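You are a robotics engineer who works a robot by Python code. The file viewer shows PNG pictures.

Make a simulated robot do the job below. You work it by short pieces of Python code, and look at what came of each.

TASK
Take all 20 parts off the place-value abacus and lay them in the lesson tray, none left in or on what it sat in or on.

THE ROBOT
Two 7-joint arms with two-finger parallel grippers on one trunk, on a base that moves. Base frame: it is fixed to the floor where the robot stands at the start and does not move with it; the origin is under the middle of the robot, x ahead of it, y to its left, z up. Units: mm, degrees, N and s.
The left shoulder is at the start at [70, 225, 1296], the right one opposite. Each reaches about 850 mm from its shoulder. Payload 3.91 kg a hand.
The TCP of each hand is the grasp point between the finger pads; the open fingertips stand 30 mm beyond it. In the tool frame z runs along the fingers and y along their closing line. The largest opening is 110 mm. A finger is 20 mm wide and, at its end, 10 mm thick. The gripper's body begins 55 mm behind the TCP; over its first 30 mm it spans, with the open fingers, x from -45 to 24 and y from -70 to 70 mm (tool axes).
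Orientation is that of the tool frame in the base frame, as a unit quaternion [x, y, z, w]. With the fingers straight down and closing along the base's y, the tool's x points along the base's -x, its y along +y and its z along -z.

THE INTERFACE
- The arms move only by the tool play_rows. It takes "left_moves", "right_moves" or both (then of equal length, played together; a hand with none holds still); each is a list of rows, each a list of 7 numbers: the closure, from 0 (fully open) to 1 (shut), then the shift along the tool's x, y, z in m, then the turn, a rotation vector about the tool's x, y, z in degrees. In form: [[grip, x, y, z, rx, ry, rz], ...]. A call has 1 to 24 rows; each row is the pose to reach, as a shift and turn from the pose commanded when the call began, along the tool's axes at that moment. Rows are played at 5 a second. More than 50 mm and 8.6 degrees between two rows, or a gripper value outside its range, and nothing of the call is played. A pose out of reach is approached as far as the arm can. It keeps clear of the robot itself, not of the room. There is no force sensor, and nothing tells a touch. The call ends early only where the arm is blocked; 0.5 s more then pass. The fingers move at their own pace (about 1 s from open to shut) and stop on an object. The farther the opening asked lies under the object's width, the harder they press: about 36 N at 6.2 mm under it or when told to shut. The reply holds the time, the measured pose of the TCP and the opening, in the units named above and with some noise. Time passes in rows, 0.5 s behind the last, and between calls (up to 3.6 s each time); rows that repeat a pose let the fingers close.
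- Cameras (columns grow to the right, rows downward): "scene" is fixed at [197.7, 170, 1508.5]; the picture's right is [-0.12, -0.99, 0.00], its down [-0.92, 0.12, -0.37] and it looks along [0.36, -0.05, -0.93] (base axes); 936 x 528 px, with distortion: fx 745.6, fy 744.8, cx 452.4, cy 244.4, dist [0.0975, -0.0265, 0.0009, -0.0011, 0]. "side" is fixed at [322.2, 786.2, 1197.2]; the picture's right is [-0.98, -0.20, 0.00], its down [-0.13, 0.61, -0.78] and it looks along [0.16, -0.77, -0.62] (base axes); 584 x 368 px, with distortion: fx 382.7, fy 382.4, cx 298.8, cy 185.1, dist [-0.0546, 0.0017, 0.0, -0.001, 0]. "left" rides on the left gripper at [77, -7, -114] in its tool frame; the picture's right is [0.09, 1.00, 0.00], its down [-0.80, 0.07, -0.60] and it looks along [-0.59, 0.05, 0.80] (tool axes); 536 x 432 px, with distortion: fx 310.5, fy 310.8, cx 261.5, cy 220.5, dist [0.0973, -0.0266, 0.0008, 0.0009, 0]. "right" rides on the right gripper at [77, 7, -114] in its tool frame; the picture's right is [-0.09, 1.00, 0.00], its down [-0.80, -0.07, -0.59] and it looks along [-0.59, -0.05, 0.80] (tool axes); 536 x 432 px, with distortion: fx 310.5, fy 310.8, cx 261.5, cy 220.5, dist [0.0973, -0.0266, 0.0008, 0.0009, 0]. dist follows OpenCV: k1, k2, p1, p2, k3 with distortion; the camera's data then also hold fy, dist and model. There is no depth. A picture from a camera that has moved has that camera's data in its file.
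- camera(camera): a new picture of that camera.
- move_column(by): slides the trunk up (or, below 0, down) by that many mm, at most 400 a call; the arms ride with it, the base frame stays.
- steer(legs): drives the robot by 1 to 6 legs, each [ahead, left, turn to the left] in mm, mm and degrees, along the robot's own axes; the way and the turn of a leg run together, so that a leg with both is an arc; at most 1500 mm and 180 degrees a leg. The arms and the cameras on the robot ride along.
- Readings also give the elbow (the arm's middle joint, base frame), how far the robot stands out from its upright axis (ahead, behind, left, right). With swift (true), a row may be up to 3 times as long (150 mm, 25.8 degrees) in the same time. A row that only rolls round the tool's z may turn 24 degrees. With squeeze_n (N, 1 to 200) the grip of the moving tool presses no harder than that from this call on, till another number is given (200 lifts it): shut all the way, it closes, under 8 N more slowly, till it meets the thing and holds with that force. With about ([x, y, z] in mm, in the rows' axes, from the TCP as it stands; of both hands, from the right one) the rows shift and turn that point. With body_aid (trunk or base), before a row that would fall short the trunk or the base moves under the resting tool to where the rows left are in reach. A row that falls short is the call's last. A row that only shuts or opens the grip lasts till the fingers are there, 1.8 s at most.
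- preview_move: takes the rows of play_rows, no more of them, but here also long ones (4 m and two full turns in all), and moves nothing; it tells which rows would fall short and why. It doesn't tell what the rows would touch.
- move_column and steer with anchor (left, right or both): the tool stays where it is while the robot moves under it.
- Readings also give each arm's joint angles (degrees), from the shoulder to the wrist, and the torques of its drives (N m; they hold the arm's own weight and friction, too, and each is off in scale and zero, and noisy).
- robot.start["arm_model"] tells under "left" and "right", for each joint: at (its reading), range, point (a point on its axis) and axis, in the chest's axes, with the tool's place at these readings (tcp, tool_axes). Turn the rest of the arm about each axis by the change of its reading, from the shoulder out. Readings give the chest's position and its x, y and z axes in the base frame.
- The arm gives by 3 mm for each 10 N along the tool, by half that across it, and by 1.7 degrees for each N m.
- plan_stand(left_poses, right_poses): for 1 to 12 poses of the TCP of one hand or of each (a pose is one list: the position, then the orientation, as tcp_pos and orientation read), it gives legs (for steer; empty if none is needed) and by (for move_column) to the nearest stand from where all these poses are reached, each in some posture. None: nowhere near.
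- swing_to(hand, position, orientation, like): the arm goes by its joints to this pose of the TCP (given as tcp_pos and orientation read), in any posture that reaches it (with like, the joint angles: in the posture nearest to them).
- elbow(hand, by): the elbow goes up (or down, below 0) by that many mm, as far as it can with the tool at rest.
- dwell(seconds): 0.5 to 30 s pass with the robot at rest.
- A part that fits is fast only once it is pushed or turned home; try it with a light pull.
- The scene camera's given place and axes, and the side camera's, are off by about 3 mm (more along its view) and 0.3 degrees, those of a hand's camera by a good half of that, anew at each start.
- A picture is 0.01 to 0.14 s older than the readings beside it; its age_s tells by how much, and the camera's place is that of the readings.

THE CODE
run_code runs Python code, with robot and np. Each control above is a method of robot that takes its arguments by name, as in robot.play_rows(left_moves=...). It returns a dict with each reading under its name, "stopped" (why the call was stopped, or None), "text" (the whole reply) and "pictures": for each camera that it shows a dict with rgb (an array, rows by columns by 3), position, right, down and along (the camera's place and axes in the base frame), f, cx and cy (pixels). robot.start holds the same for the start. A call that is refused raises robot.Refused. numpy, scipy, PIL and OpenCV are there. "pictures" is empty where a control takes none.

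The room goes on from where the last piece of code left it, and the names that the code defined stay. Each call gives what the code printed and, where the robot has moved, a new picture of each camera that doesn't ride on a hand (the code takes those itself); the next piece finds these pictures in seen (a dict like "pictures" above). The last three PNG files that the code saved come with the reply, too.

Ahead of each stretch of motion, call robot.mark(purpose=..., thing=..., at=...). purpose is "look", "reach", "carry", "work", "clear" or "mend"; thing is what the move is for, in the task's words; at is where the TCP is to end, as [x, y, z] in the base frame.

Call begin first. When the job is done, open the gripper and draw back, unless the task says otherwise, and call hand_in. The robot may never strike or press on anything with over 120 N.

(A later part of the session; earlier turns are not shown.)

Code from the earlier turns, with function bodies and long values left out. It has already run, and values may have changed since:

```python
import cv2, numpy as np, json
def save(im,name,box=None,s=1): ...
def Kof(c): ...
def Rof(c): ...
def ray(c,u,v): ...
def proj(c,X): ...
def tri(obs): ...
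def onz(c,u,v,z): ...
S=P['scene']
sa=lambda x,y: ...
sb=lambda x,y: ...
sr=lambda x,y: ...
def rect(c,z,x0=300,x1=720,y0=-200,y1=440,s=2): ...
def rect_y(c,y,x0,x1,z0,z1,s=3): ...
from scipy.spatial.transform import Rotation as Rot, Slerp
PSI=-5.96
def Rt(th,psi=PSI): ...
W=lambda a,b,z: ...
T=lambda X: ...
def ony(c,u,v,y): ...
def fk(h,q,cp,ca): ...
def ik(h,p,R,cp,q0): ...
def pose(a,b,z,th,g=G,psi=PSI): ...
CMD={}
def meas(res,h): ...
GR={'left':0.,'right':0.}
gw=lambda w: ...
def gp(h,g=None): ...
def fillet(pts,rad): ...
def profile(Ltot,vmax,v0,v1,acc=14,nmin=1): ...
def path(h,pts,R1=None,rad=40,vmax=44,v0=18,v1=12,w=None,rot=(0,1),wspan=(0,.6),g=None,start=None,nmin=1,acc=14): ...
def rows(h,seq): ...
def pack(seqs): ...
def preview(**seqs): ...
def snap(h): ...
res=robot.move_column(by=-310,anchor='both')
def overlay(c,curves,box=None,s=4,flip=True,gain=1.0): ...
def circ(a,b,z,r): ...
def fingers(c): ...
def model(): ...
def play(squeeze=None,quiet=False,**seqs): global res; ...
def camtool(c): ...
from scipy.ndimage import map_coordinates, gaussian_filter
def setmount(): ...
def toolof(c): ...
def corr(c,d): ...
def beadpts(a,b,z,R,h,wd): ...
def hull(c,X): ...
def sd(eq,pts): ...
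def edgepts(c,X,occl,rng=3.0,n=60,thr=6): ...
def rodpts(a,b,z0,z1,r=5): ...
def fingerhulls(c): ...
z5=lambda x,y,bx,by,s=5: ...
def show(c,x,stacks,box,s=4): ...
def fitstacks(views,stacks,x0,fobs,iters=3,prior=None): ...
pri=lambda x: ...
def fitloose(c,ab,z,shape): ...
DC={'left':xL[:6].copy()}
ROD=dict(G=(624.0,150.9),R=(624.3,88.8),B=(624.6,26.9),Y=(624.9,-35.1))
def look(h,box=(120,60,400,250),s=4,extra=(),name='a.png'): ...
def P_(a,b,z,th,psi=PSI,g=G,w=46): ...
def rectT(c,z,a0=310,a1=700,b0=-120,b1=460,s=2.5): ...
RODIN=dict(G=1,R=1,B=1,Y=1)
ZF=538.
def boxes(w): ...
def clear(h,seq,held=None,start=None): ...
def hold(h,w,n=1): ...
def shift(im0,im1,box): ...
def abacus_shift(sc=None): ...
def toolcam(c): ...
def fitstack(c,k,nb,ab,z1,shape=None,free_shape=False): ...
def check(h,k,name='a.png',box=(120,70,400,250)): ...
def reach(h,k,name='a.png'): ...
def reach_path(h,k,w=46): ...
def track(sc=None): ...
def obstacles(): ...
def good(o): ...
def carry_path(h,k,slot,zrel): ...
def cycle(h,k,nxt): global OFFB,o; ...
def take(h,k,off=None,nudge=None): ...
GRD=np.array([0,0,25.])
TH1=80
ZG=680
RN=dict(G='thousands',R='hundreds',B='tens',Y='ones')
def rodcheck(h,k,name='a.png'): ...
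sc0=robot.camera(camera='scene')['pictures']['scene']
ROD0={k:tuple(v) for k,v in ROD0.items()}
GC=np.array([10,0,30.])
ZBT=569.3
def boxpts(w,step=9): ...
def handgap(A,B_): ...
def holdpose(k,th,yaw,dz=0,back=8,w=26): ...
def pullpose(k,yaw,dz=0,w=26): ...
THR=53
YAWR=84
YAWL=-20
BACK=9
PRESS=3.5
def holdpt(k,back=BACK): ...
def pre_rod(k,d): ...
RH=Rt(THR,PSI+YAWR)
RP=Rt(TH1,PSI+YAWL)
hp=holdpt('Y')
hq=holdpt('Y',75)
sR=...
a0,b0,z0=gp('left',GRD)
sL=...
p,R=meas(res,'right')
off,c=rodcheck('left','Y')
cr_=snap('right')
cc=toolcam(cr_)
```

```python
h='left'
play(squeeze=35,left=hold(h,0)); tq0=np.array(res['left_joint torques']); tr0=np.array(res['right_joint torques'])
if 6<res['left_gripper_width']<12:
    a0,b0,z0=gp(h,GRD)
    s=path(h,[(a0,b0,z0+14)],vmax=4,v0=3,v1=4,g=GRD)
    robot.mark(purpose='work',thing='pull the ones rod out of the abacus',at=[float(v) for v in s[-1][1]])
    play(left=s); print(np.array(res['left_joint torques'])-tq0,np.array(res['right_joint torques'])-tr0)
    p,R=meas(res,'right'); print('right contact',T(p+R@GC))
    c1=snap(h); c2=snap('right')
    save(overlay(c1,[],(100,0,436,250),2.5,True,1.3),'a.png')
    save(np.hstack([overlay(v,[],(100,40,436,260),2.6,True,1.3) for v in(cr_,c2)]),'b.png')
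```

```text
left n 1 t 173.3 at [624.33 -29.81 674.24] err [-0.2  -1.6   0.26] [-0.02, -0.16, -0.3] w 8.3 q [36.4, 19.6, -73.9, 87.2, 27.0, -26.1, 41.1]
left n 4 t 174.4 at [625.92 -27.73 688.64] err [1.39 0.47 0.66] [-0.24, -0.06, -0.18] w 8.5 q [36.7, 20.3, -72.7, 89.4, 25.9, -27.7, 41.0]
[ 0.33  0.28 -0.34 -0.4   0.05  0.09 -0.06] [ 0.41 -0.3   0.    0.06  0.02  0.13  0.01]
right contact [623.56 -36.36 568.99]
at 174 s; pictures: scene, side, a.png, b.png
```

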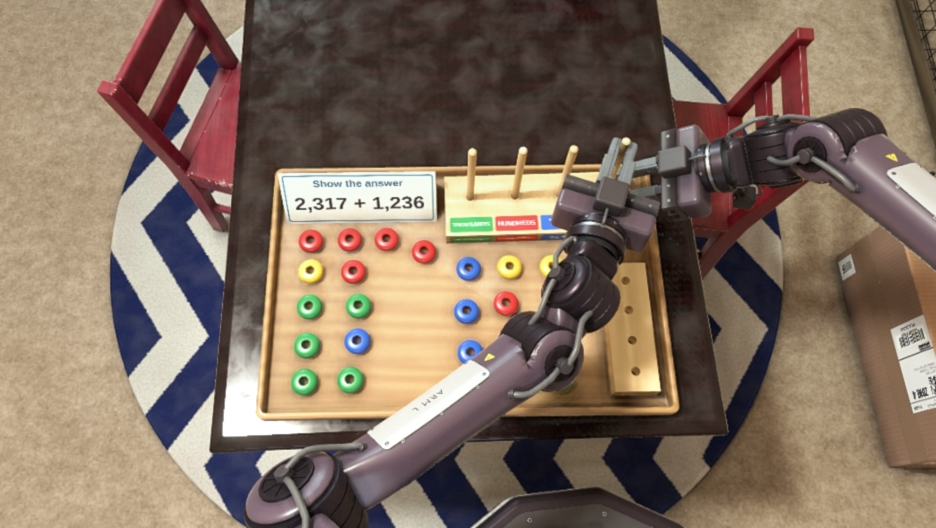

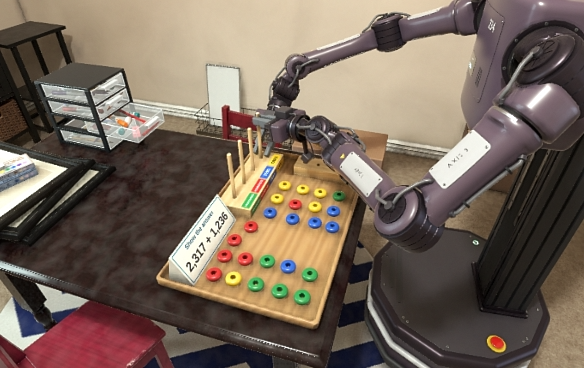

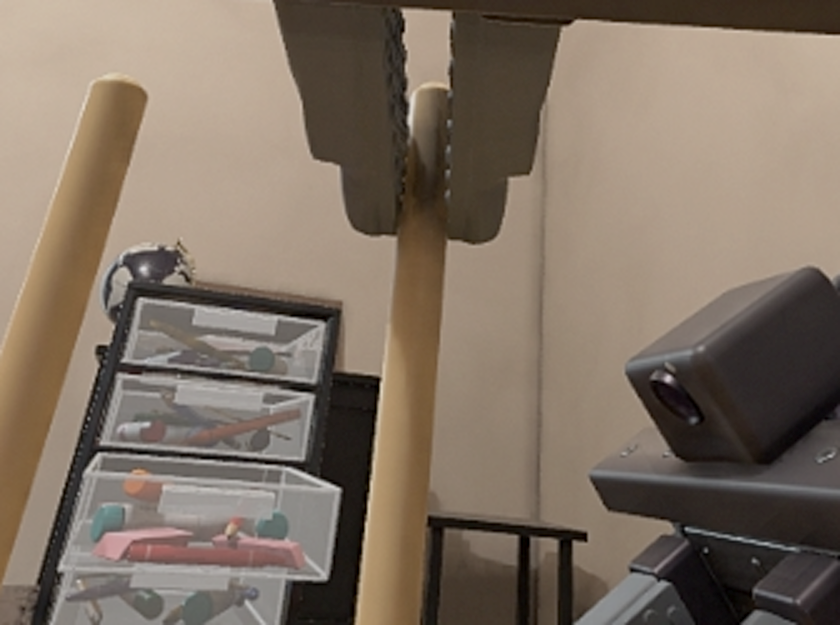

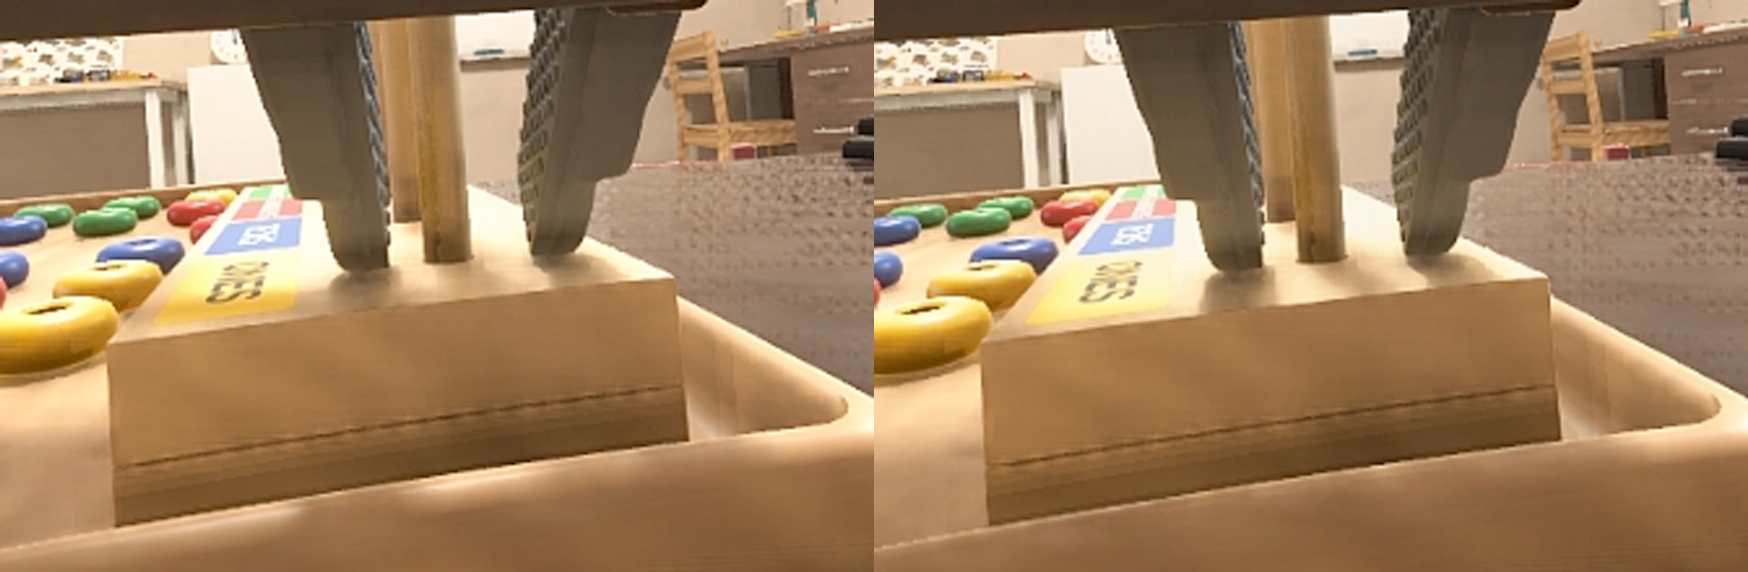

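```python
LANE=dict(Y=280,B=253,R=226,G=199); ALAY=502; ZLAY=547.8; TH2=-8.5
UP=Rt(TH1,0).T@np.array([0,0,1.])
def rodclear(seq,start,L=138):
    X,rad,nm=obstacles(); nm=np.array(nm); best={}; prev=start; zmin=1e9; gapR=99
    pr,Rr=CMD['right']; B=boxes(26)
    for cur in seq:
        rv=Rot.from_matrix(prev[2].T@cur[2]).as_rotvec()
        for t in(.25,.5,.75,1):
            p=prev[1]*(1-t)+cur[1]*t; R=prev[2]@Rot.from_rotvec(rv*t).as_matrix()
            Q=p+(GRD+np.arange(-L,22,4)[:,None]*UP)@R.T
            if T(Q[0])[0]>605 and Q[0,2]<576: continue
            d=np.linalg.norm(X[:,None]-Q[None],axis=2).min(1)-rad-5
            for n in set(nm[d<15]): best[str(n)]=round(min(best.get(str(n),99),float(d[nm==n].min())),1)
            Y=(Q-pr)@Rr; gapR=min(gapR,np.linalg.norm(np.maximum(np.maximum(B[None,:,0::2]-Y[:,None],Y[:,None]-B[None,:,1::2]),0),axis=2).min()-5)
        prev=cur
    best['right hand']=round(float(gapR),1); return best
def rod_carry(k,lane,zpull=730):
    a,b,z=gp('left',GRD)
    s1=path('left',[(a,b,zpull)],vmax=20,v0=10,v1=20,acc=8,g=GRD) if z<zpull-5 else []
    st=s1[-1] if s1 else None
    s2=path('left',[(a,b,752),(562,b+(lane-b)*.2,750),(ALAY,lane,655),(ALAY,lane,ZLAY)],Rt(TH2),rad=[20,45,60],vmax=42,v0=20,v1=4,acc=10,rot=(.1,.86),g=GRD,start=st)
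    return s1+s2
RODIN['Y']=0
s=rod_carry('Y',LANE['Y']); print(len(s),clear(h,s,9),rodclear(s,(1,)+CMD[h]),min(handgap(x,(GR['right'],)+CMD['right']) for x in s[:8]))
t=preview(left=s)
```

```text
21 {'floorbead': 8.6} {'base': 3.9, 'floorbead': 7.9, 'right hand': 7.0} 45.51865797043159
every row is in reach
at 174 s; pictures: scene, side
```

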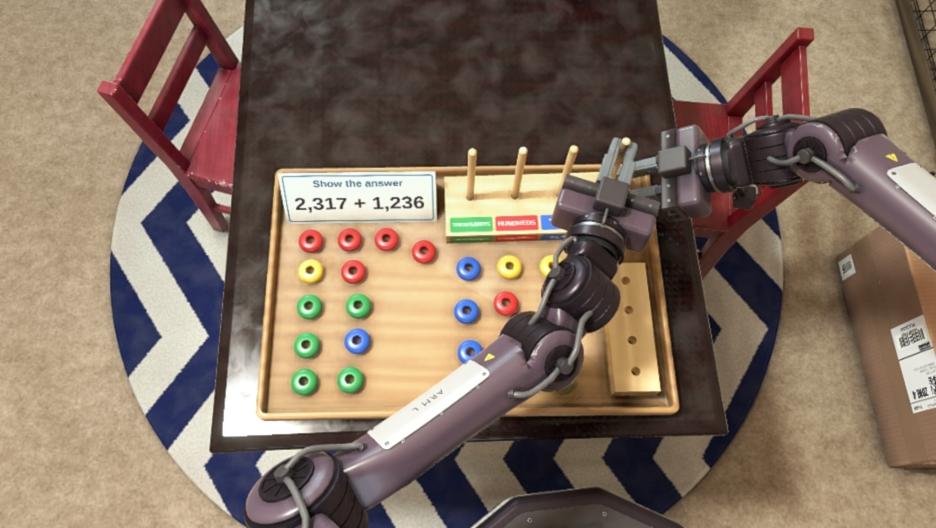

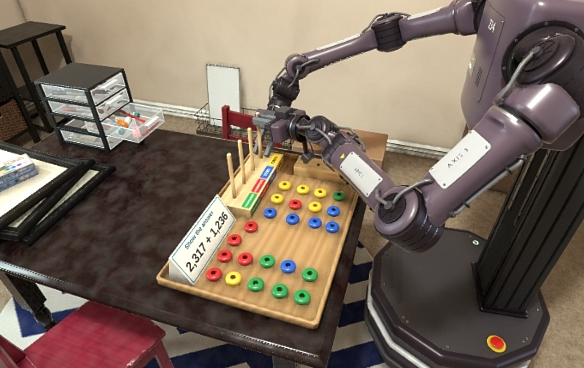

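```python
robot.mark(purpose='carry',thing='ones rod into the lesson tray',at=[float(v) for v in s[-1][1]])
play(left=s); p,R=meas(res,h); print(T(p+R@GRD))
c=snap(h); cc=toolcam(c); p,R=CMD[h]
cv=[(np.array([p+R@(GRD+UP*t+[0,sg*5,0]) for t in(-130,-100,-60,-30,0,21)]),(255,255,255)) for sg in(-1,1)]
save(overlay(cc,fingers(cc)+cv,(60,0,476,260),3,False,1.3),'a.png')
sd_=robot.camera(camera='side')['pictures']['side']; save(overlay(sd_,[],(220,190,370,320),7,False),'b.png')
```

```text
left n 21 t 180.7 at [497.53 281.17 547.25] err [ 1.56  1.09 -0.43] [0.13, -0.11, -0.14] w 8.5 q [86.3, 25.9, -119.1, 61.8, -68.1, 16.4, 121.9]
[503.61 281.15 547.37]
at 181 s; pictures: scene, side, a.png, b.png
```

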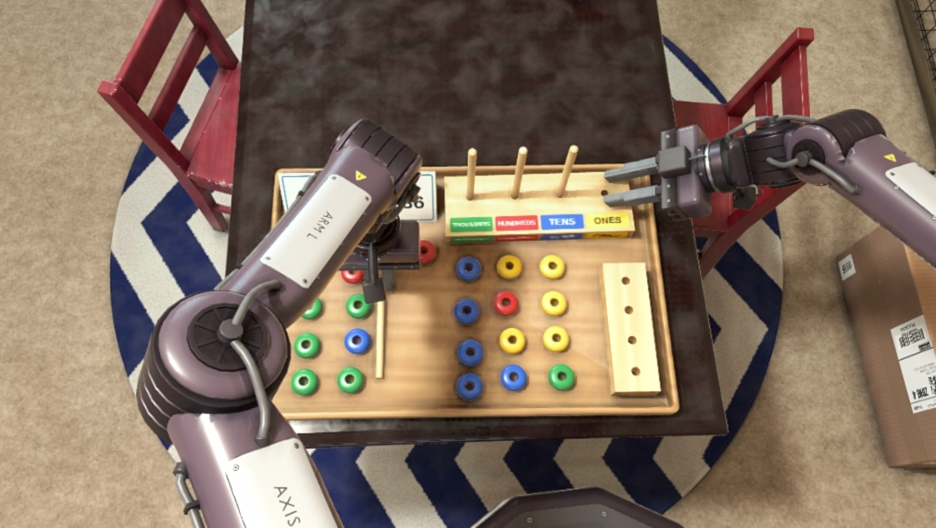

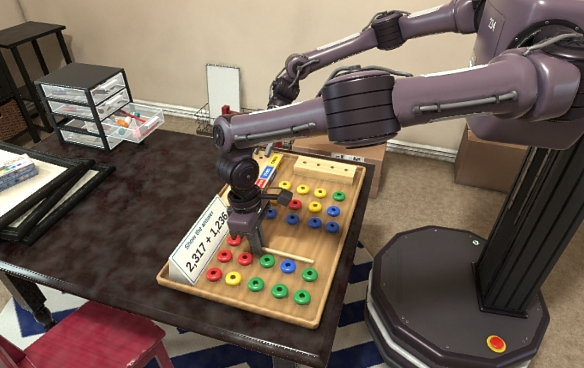

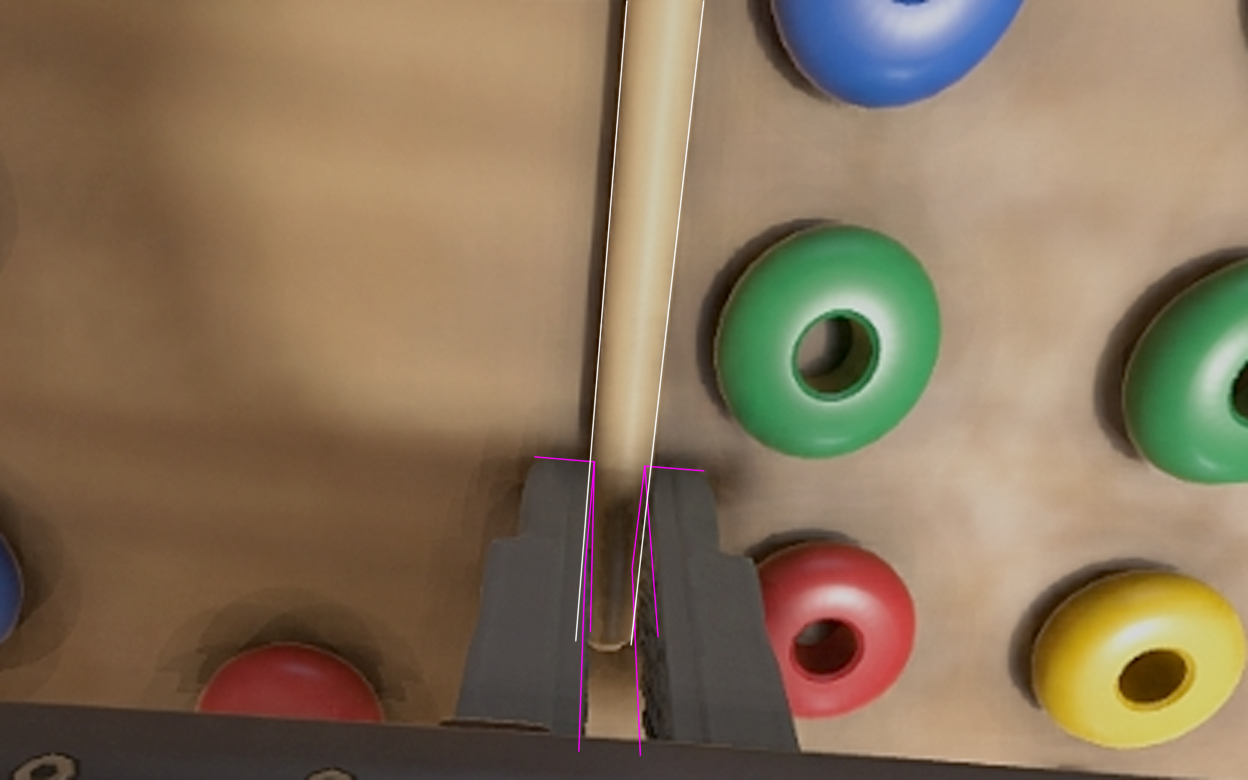

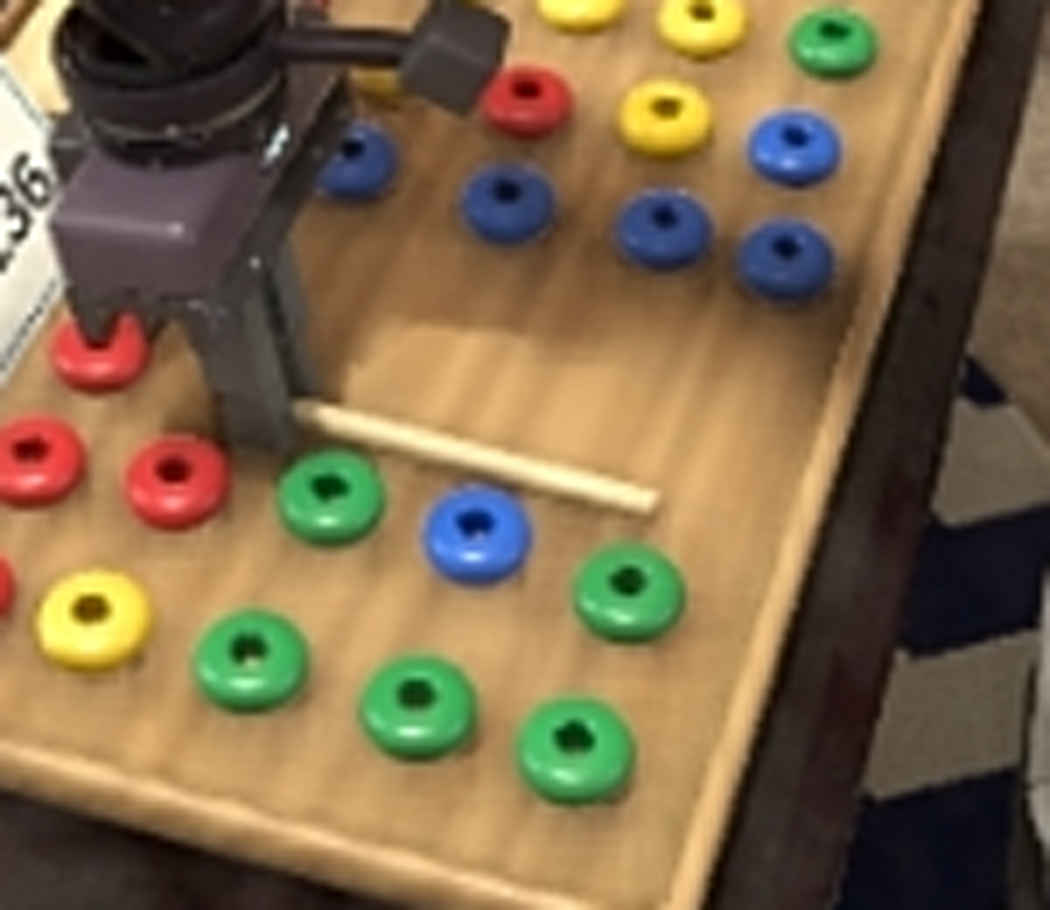

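```python
robot.mark(purpose='clear',thing='ones rod in the lesson tray',at=[float(v) for v in CMD[h][0]])
play(left=hold(h,15.5)); c=snap(h); save(overlay(c,[],(60,0,476,260),2.5,False,1.3),'a.png')
FLOORR=[LANE['Y']+1]
_ob2=obstacles
def obstacles():
    X,r_,n=_ob2(); Q=np.array([W(a,b,ZF+6.3) for b in FLOORR for a in np.arange(374,524,4)])
    return np.r_[X,Q],np.r_[r_,np.full(len(Q),5.)],n+['floorrod']*len(Q)
def rod_reach(k):
    a0,b0,z0=gp('left',GRD); q=pre_rod(k,55)
    sL=path('left',[(a0,b0,z0+95),(*(np.array([a0,b0])*.3+q*.7-[8,0]),ZG+4),(*q,ZG),(*ROD[k],ZG)],RP,rad=[60,30,25],vmax=42,v0=14,v1=5,acc=11,w=26,wspan=(.15,.5),rot=(.08,.84),g=GRD)
    a1,b1,z1=gp('right',GC); hp=holdpt(k)
    sR=path('right',[(a1,b1,ZBT+14),(*hp,ZBT+14),(*hp,ZBT-PRESS)],RH,rad=12,vmax=18,v0=8,v1=4,acc=6,g=GC)
    print(len(sL),len(sR),clear('left',sL),clear('right',sR),[round(handgap(x,y)) for x,y in list(zip(sL,sR+[sR[-1]]*20))[-7:]])
    return sL,sR
sc=robot.camera(camera='scene')['pictures']['scene']
print([shift(sc0['rgb'],sc['rgb'],box) for box in((446,208,500,242),(545,210,590,242),(514,140,536,165),(562,138,586,165))])
sL,sR=rod_reach('B'); t=preview(left=sL,right=sR)
```

```text
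left n 1 t 181.6 at [497.84 281.5  547.57] err [ 1.92  1.53 -0.13] [-0.11, -0.01, -0.12] w 15.4 q [86.3, 25.7, -119.2, 61.3, -68.3, 16.8, 121.4]
[(array([-15.13,  -2.72], dtype=float32), 0.287), (array([-1.69, -0.18], dtype=float32), 0.982), (array([-1.81, -0.05], dtype=float32), 0.993), (array([-1.88, -0.13], dtype=float32), 0.996)]
18 7 {'floorbead': 5.9, 'floorrod': 1.8, 'rodB': 8.0} {'base': 0.0, 'rodB': 7.0} [95, 73, 51, 33, 27, 25, 24]
every row is in reach
at 182 s; pictures: scene, side, a.png
```

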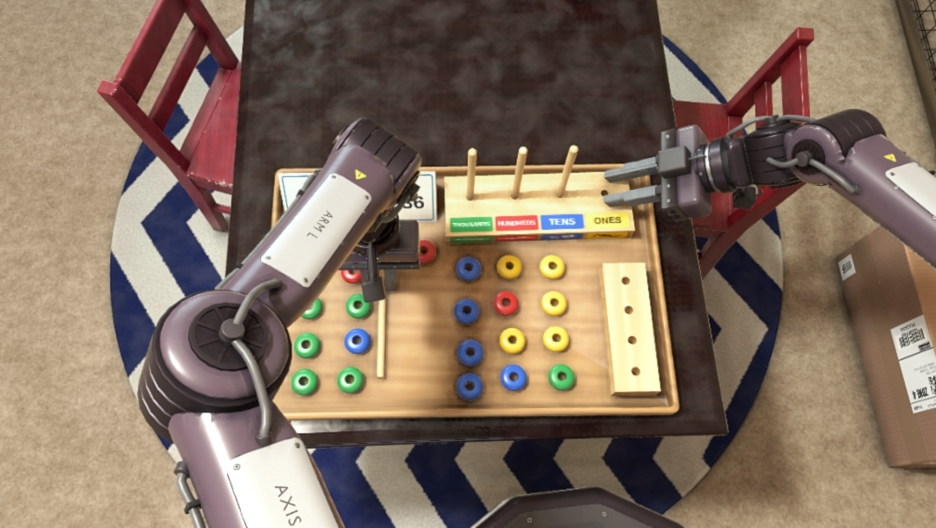

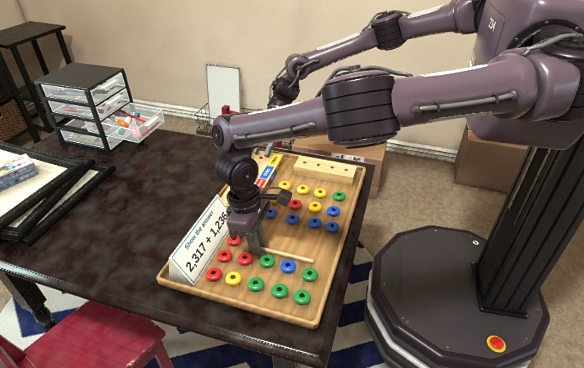

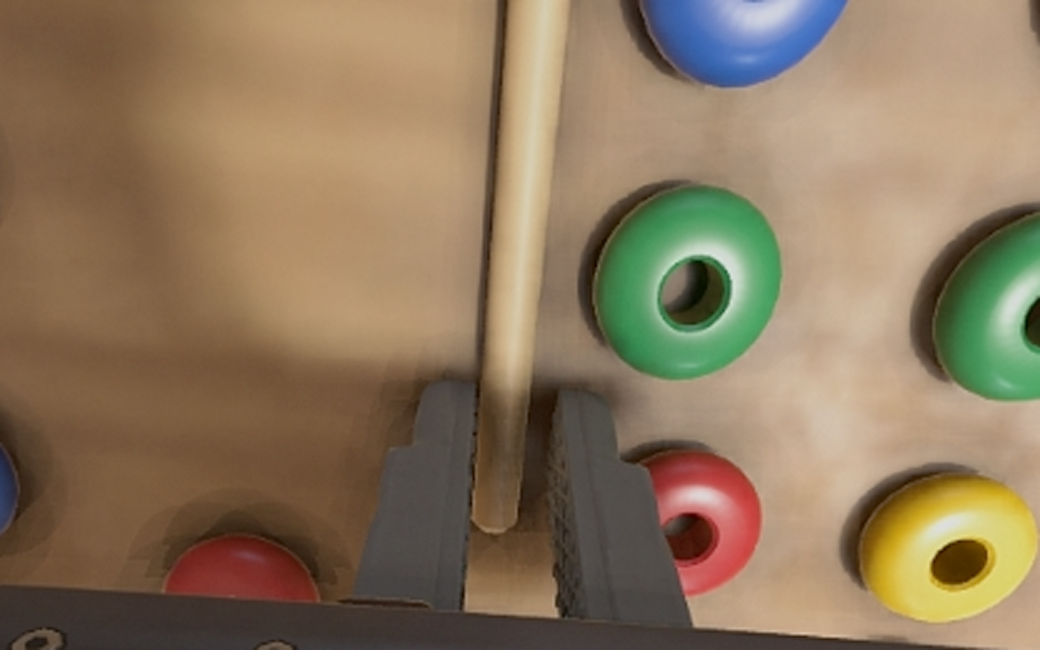

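```python
def go_rod(k,sL,sR):
    global off
    robot.mark(purpose='reach',thing=RN[k]+' rod, and the abacus base to hold it down',at=[float(v) for v in sL[-1][1]])
    ok=play(left=sL,right=sR)
    p,R=meas(res,'right'); print('right contact',T(p+R@GC))
    off,c=rodcheck('left',k)
    c2=snap('right'); save(overlay(c2,[],(100,40,436,260),2.6,True,1.3),'b.png'); return ok
def traymap(name='c.png'):
    sc=robot.camera(camera='scene')['pictures']['scene']; im,f=rectT(sc,547); save(im,name); return sc
go_rod('B',sL,sR)
```

```text
left n 18 t 185.7 at [623.79  33.15 671.08] err [ 0.46 -0.72 -2.84] [0.01, -0.0, -0.14] w 26.5 q [71.9, 28.0, -119.7, 90.7, 37.4, -36.2, 78.2]
right n 7 t 185.7 at [622.76  25.43 576.18] err [1.33 1.01 4.56] [0.71, -0.09, -0.06] w 26.2 q [63.4, 26.1, -82.6, 53.4, -40.8, 27.6, 38.7]
right contact [622.85  26.28 570.58]
rod offset -1.2 0.22
at 186 s; pictures: scene, side, a.png, b.png
```

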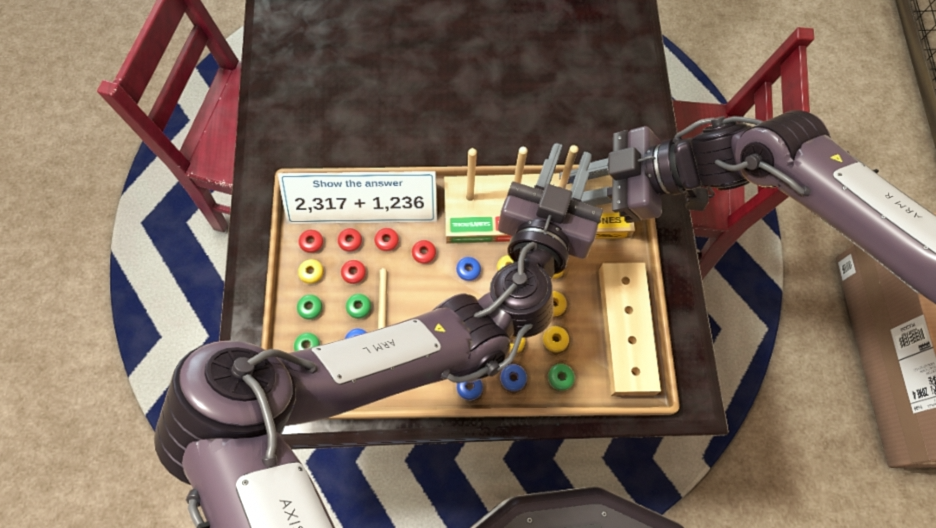

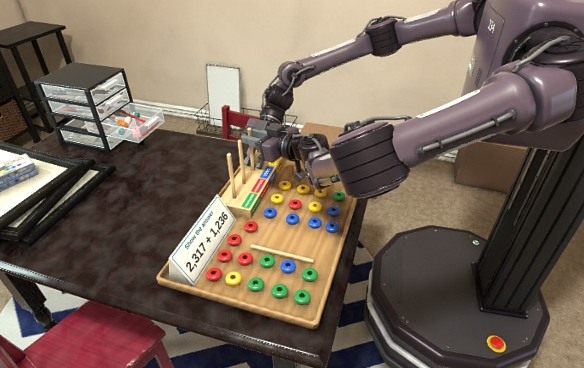

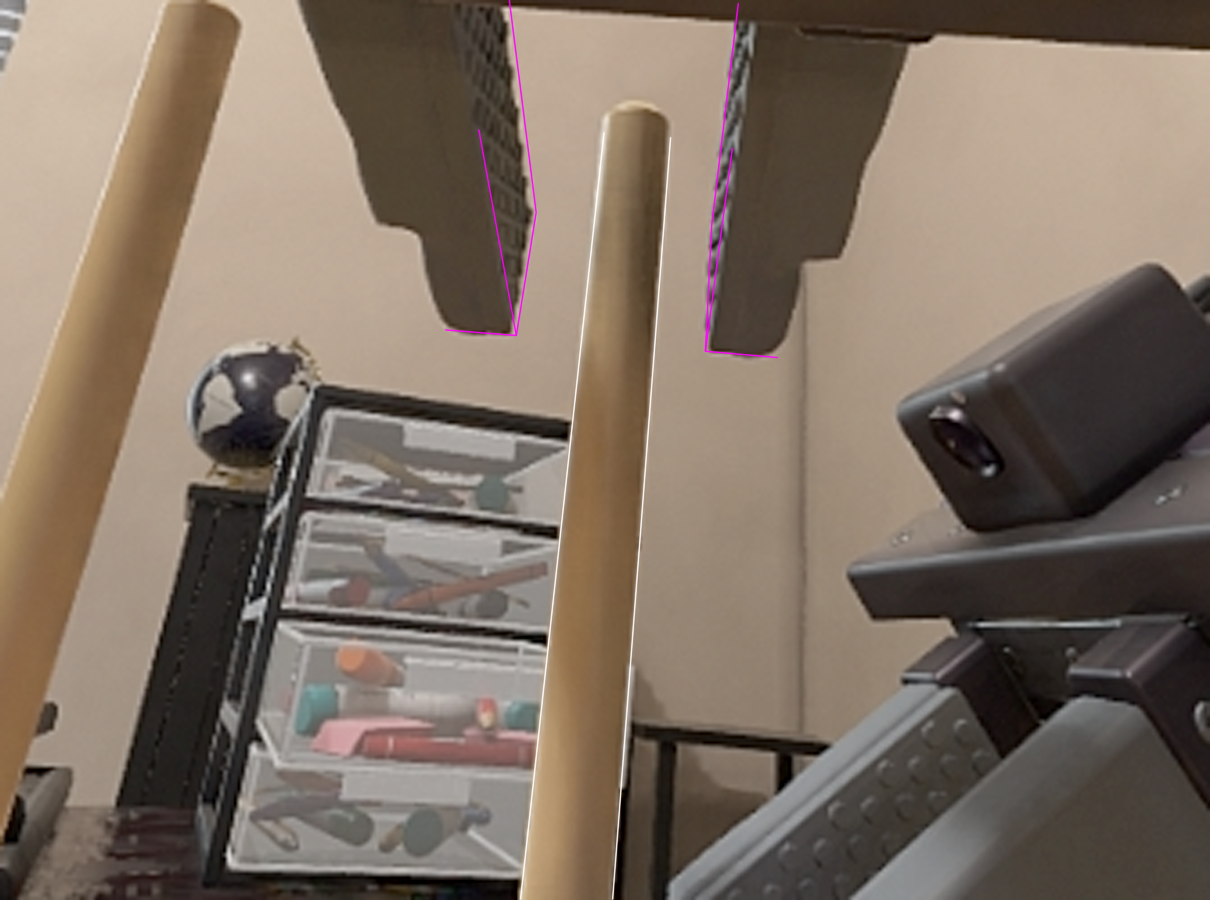

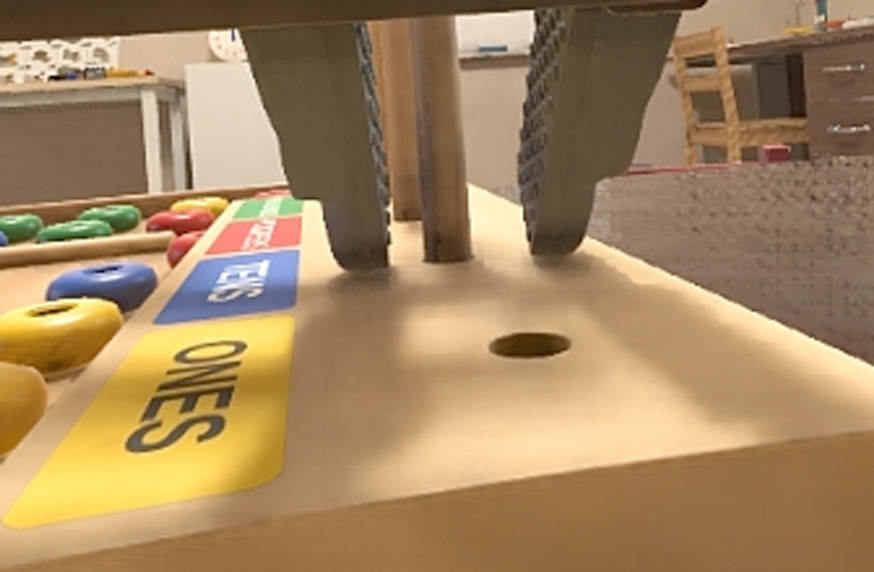

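```python
def floor_rods(sc=None,a=505):
    sc=sc or robot.camera(camera='scene')['pictures']['scene']; bs=np.arange(183,294,.25)
    im=sc['rgb'].astype(float); v=0
    for aa in(a-8,a-4,a,a+4,a+8):
        p=proj(sc,np.array([W(aa,b,547) for b in bs])); v=v+map_coordinates(im[...,2],[p[:,1],p[:,0]],order=1)/5
    from scipy.signal import find_peaks
    from scipy.ndimage import gaussian_filter1d
    v=gaussian_filter1d(v,8); i,_=find_peaks(v,prominence=12); return bs[i][::-1]
print(floor_rods())
def pull(k):
    play(squeeze=35,quiet=True,left=hold('left',0)); w=res['left_gripper_width']; print('grip',w)
    if not 6<w<12: return False
    a0,b0,z0=gp('left',GRD)
    s=[(1.,W(a0,b0,z0+d)-CMD['left'][1]@GRD,CMD['left'][1]) for d in(3,7,12,19,28)]
    robot.mark(purpose='work',thing='pull the '+RN[k]+' rod out of the abacus',at=[float(v) for v in s[-1][1]])
    ok=play(left=s); p,R=meas(res,'right'); zc=T(p+R@GC); print('right contact',zc)
    c1=snap('left'); c2=snap('right')
    save(np.hstack([overlay(c1,[],(100,0,436,220),2.5,True,1.3),overlay(c2,[],(100,40,436,260),2.5,True,1.3)]),'a.png')
    return ok and zc[2]<572.5
print(pull('B'))
```

```text
[278.75]
grip 8.2
left n 5 t 188.4 at [623.13  33.3  701.07] err [-0.16 -0.48 -0.84] [0.07, -0.01, -0.38] w 8.3 q [74.0, 30.5, -117.1, 95.2, 34.0, -37.7, 77.7]
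right contact [622.93  26.49 570.58]
True
at 188 s; pictures: scene, side, a.png
```

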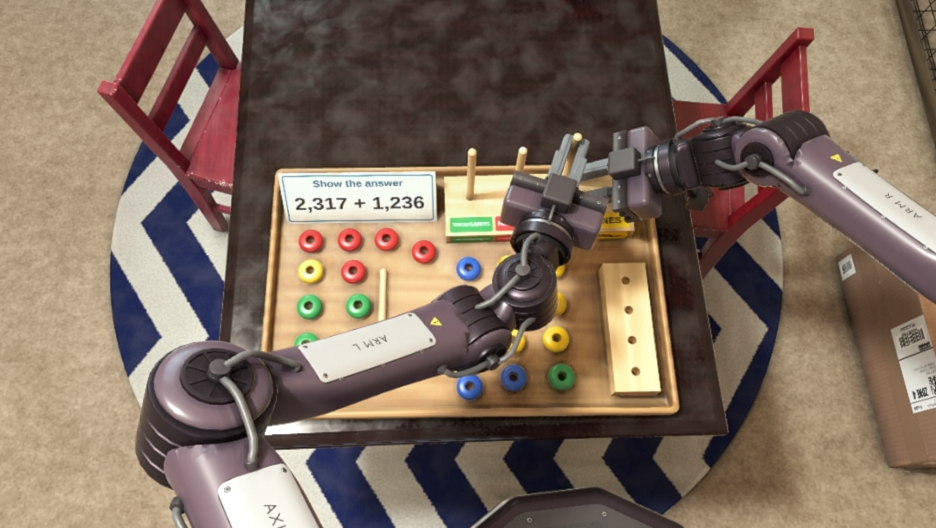

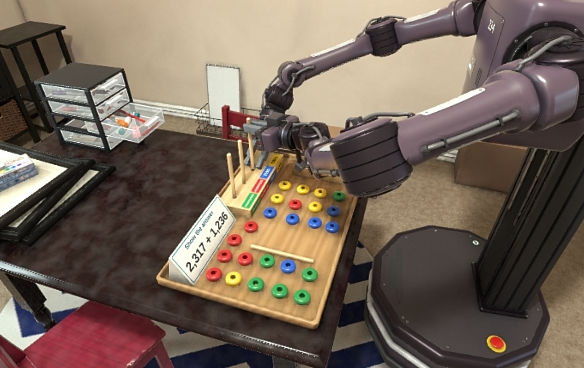

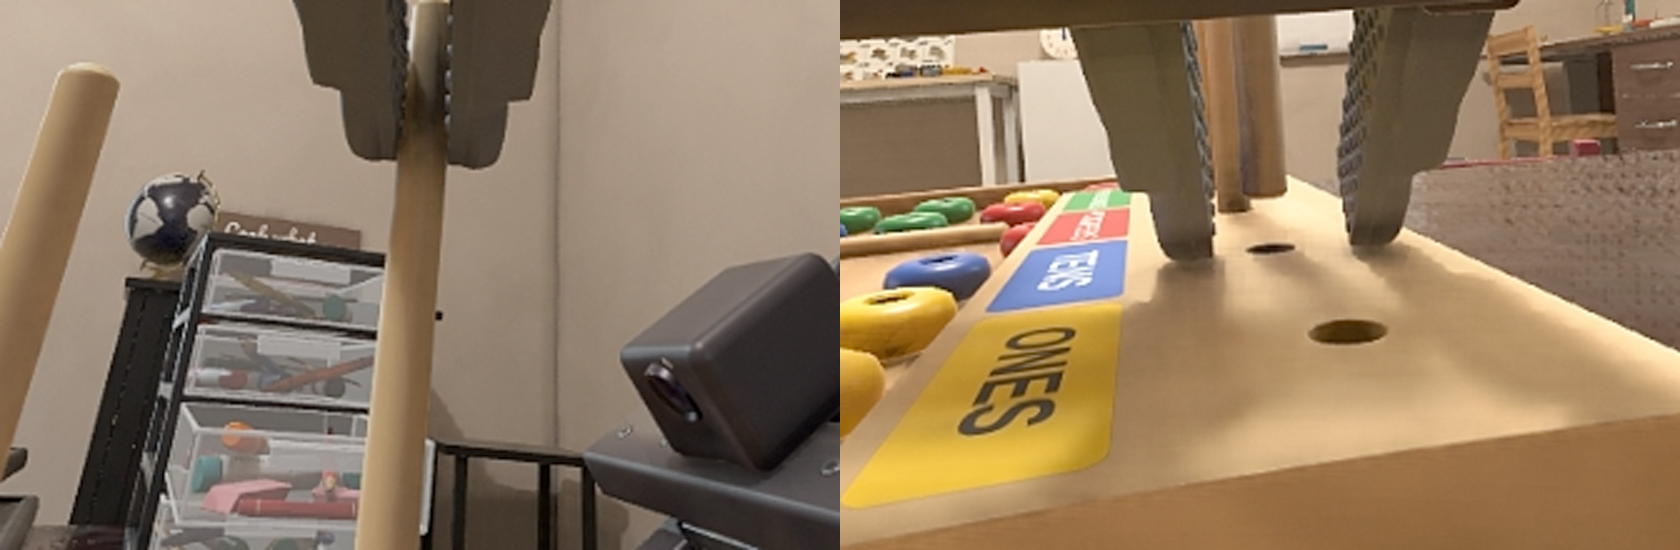

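```python
FLOORR=[278.8]
def lay(k,lane):
    RODIN[k]=0; s=rod_carry(k,lane); c1=clear('left',s,9); c2=rodclear(s,(1,)+CMD['left']); print(len(s),c1,c2)
    t=preview(left=s)
    if 'every row' not in t or any(v<3 for n,v in list(c1.items())+list(c2.items()) if n!='base'): return False
    robot.mark(purpose='carry',thing=RN[k]+' rod into the lesson tray',at=[float(v) for v in s[-1][1]])
    if not play(left=s): return False
    p,R=meas(res,'left'); X=T(p+R@GRD); print(X); c0=snap('left')
    if not(6<res['left_gripper_width']<12 and X[2]<551): return False
    robot.mark(purpose='clear',thing=RN[k]+' rod in the lesson tray',at=[float(v) for v in s[-1][1]])
    play(quiet=True,left=hold('left',15)); c1=snap('left'); FLOORR.append(lane)
    save(np.hstack([overlay(v,[],(100,0,436,260),2.5,False,1.3) for v in(c0,c1)]),'c.png'); return True
ALAY=500
if lay('B',251.5):
    sL,sR=rod_reach('R'); t=preview(left=sL,right=sR)
```

```text
20 {'floorrod': 7.8} {'base': 4.8, 'right hand': 7.0}
every row is in reach
left n 20 t 192.7 at [495.63 251.12 546.45] err [ 1.66 -0.37 -1.23] [-0.11, -0.12, -0.24] w 8.3 q [85.2, 24.6, -115.6, 63.4, -70.0, 13.9, 124.2]
[501.71 251.1  546.57]
18 7 {'floorrod': 2.5, 'rodR': 8.0} {'base': 0.0, 'rodR': 7.0} [73, 60, 41, 30, 26, 25, 24]
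every row is in reach
at 194 s; pictures: scene, side, c.png
```

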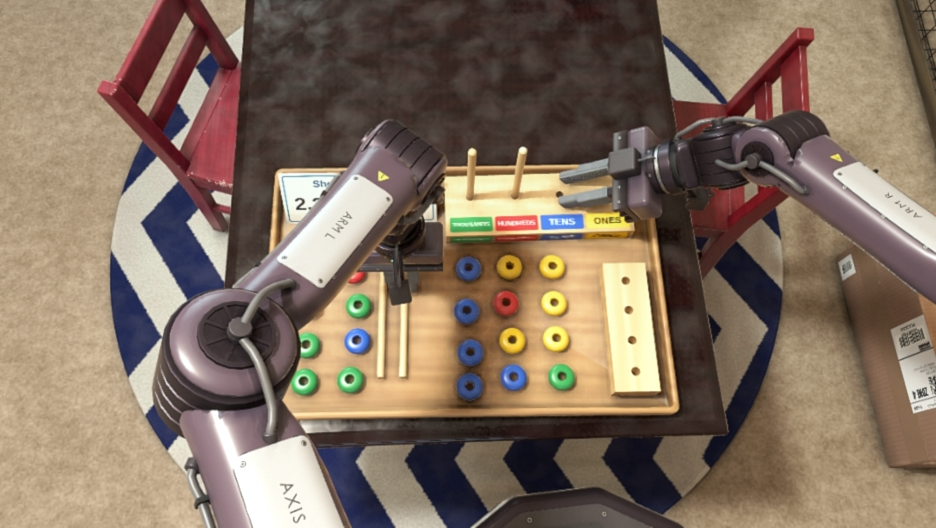

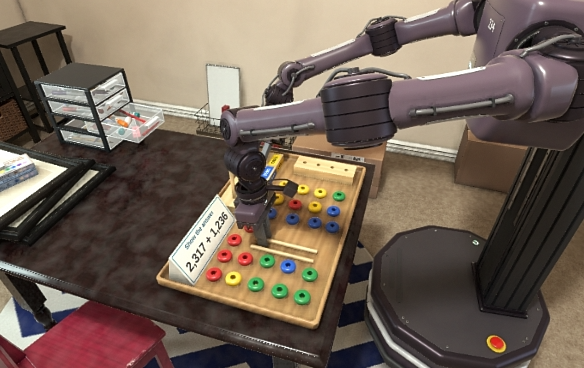

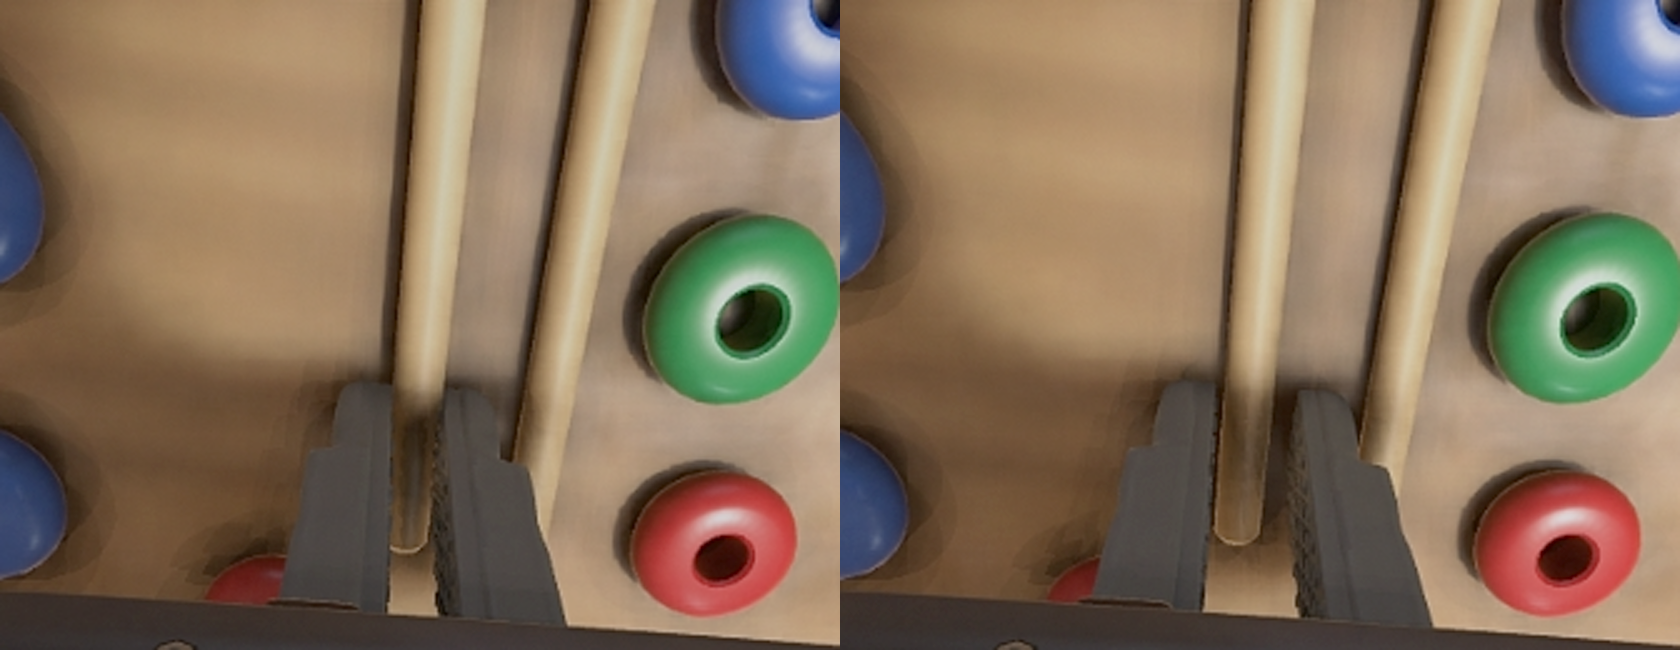

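```python
go_rod('R',sL,sR); print(floor_rods())
```

```text
left n 18 t 197.9 at [620.77  95.09 673.72] err [-1.48 -0.8  -0.24] [-0.07, -0.08, -0.04] w 26.5 q [71.1, 37.5, -118.5, 94.0, 37.5, -29.6, 76.6]
right n 7 t 197.9 at [621.19  87.68 575.26] err [0.86 1.28 3.66] [0.67, -0.05, -0.13] w 26.2 q [63.4, 17.8, -81.8, 48.6, -40.0, 24.1, 40.0]
right contact [621.28  88.53 569.67]
rod offset 0.4 0.17
[279.   253.75 225.25]
at 198 s; pictures: scene, side, a.png, b.png
```

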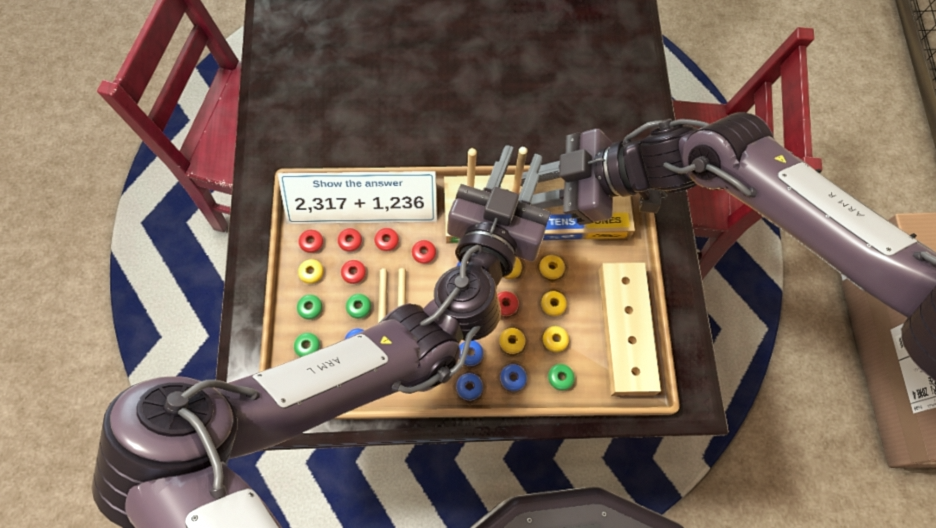

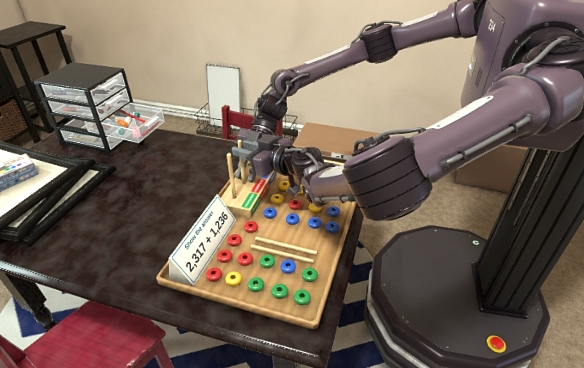

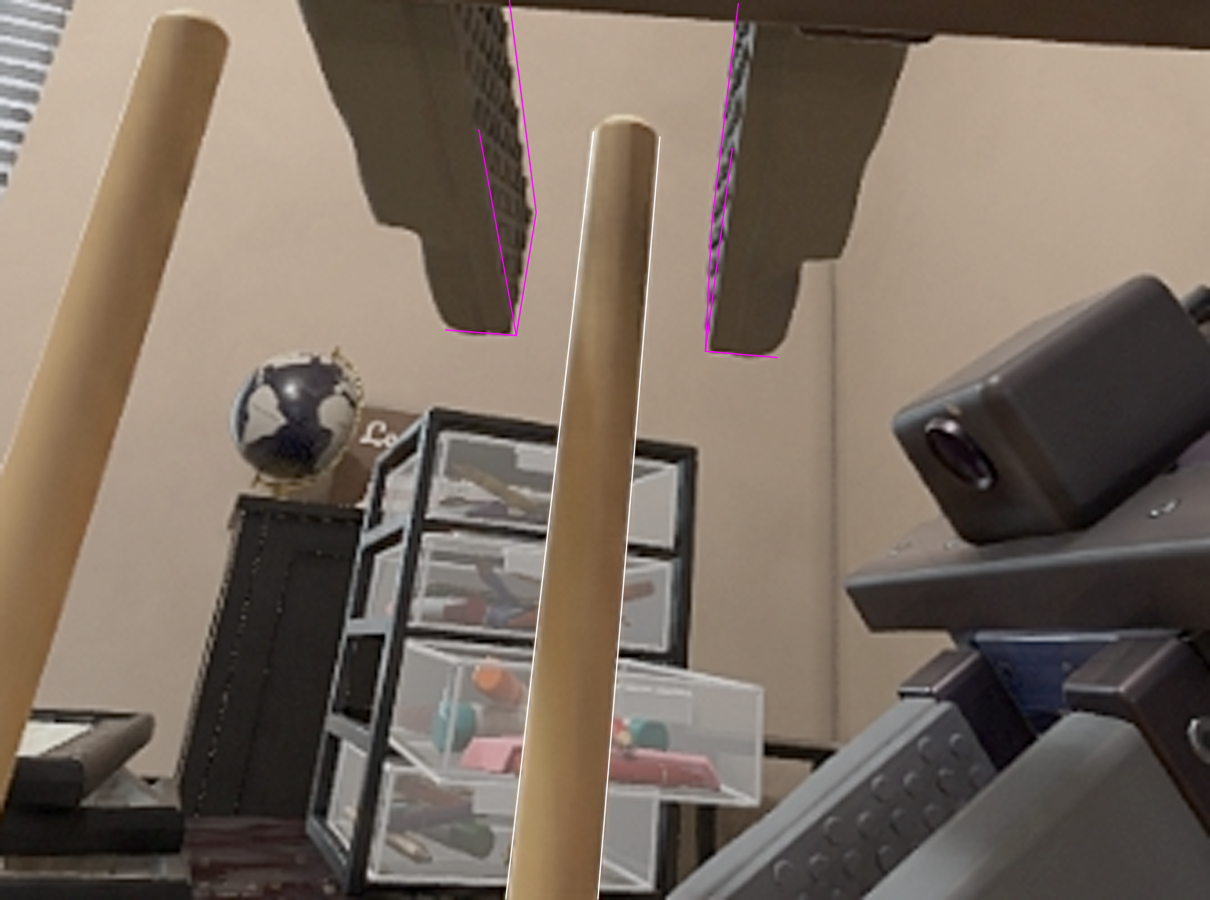

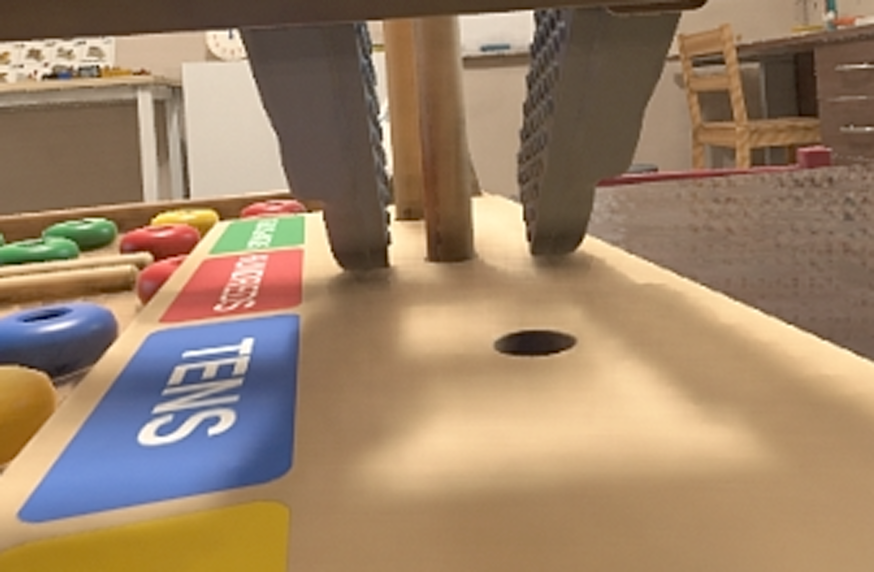

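```python
FLOORR=[279,253.7]
if pull('R'):
    if lay('R',227):
        sL,sR=rod_reach('G'); t=preview(left=sL,right=sR)
```

```text
grip 8.4
left n 5 t 200.4 at [621.09  96.96 701.5 ] err [-1.17  1.04 -0.44] [0.09, -0.1, -0.05] w 8.5 q [74.1, 39.9, -117.4, 98.0, 34.3, -31.0, 77.1]
right contact [621.23  88.84 569.77]
20 {'floorrod': 7.2} {'base': 4.5, 'floorbead': 9.6, 'right hand': 7.0}
every row is in reach
left n 20 t 204.7 at [493.5  228.21 546.95] err [-0.47  1.19 -0.73] [0.01, -0.12, -0.13] w 8.5 q [86.4, 22.3, -117.4, 65.1, -68.7, 15.0, 128.3]
[499.58 228.2  547.07]
18 7 {'floorrod': 2.5, 'rodG': 8.0} {'base': 0.0, 'rodG': 7.0} [58, 49, 36, 29, 26, 25, 24]
every row is in reach
at 206 s; pictures: scene, side, a.png, c.png
```

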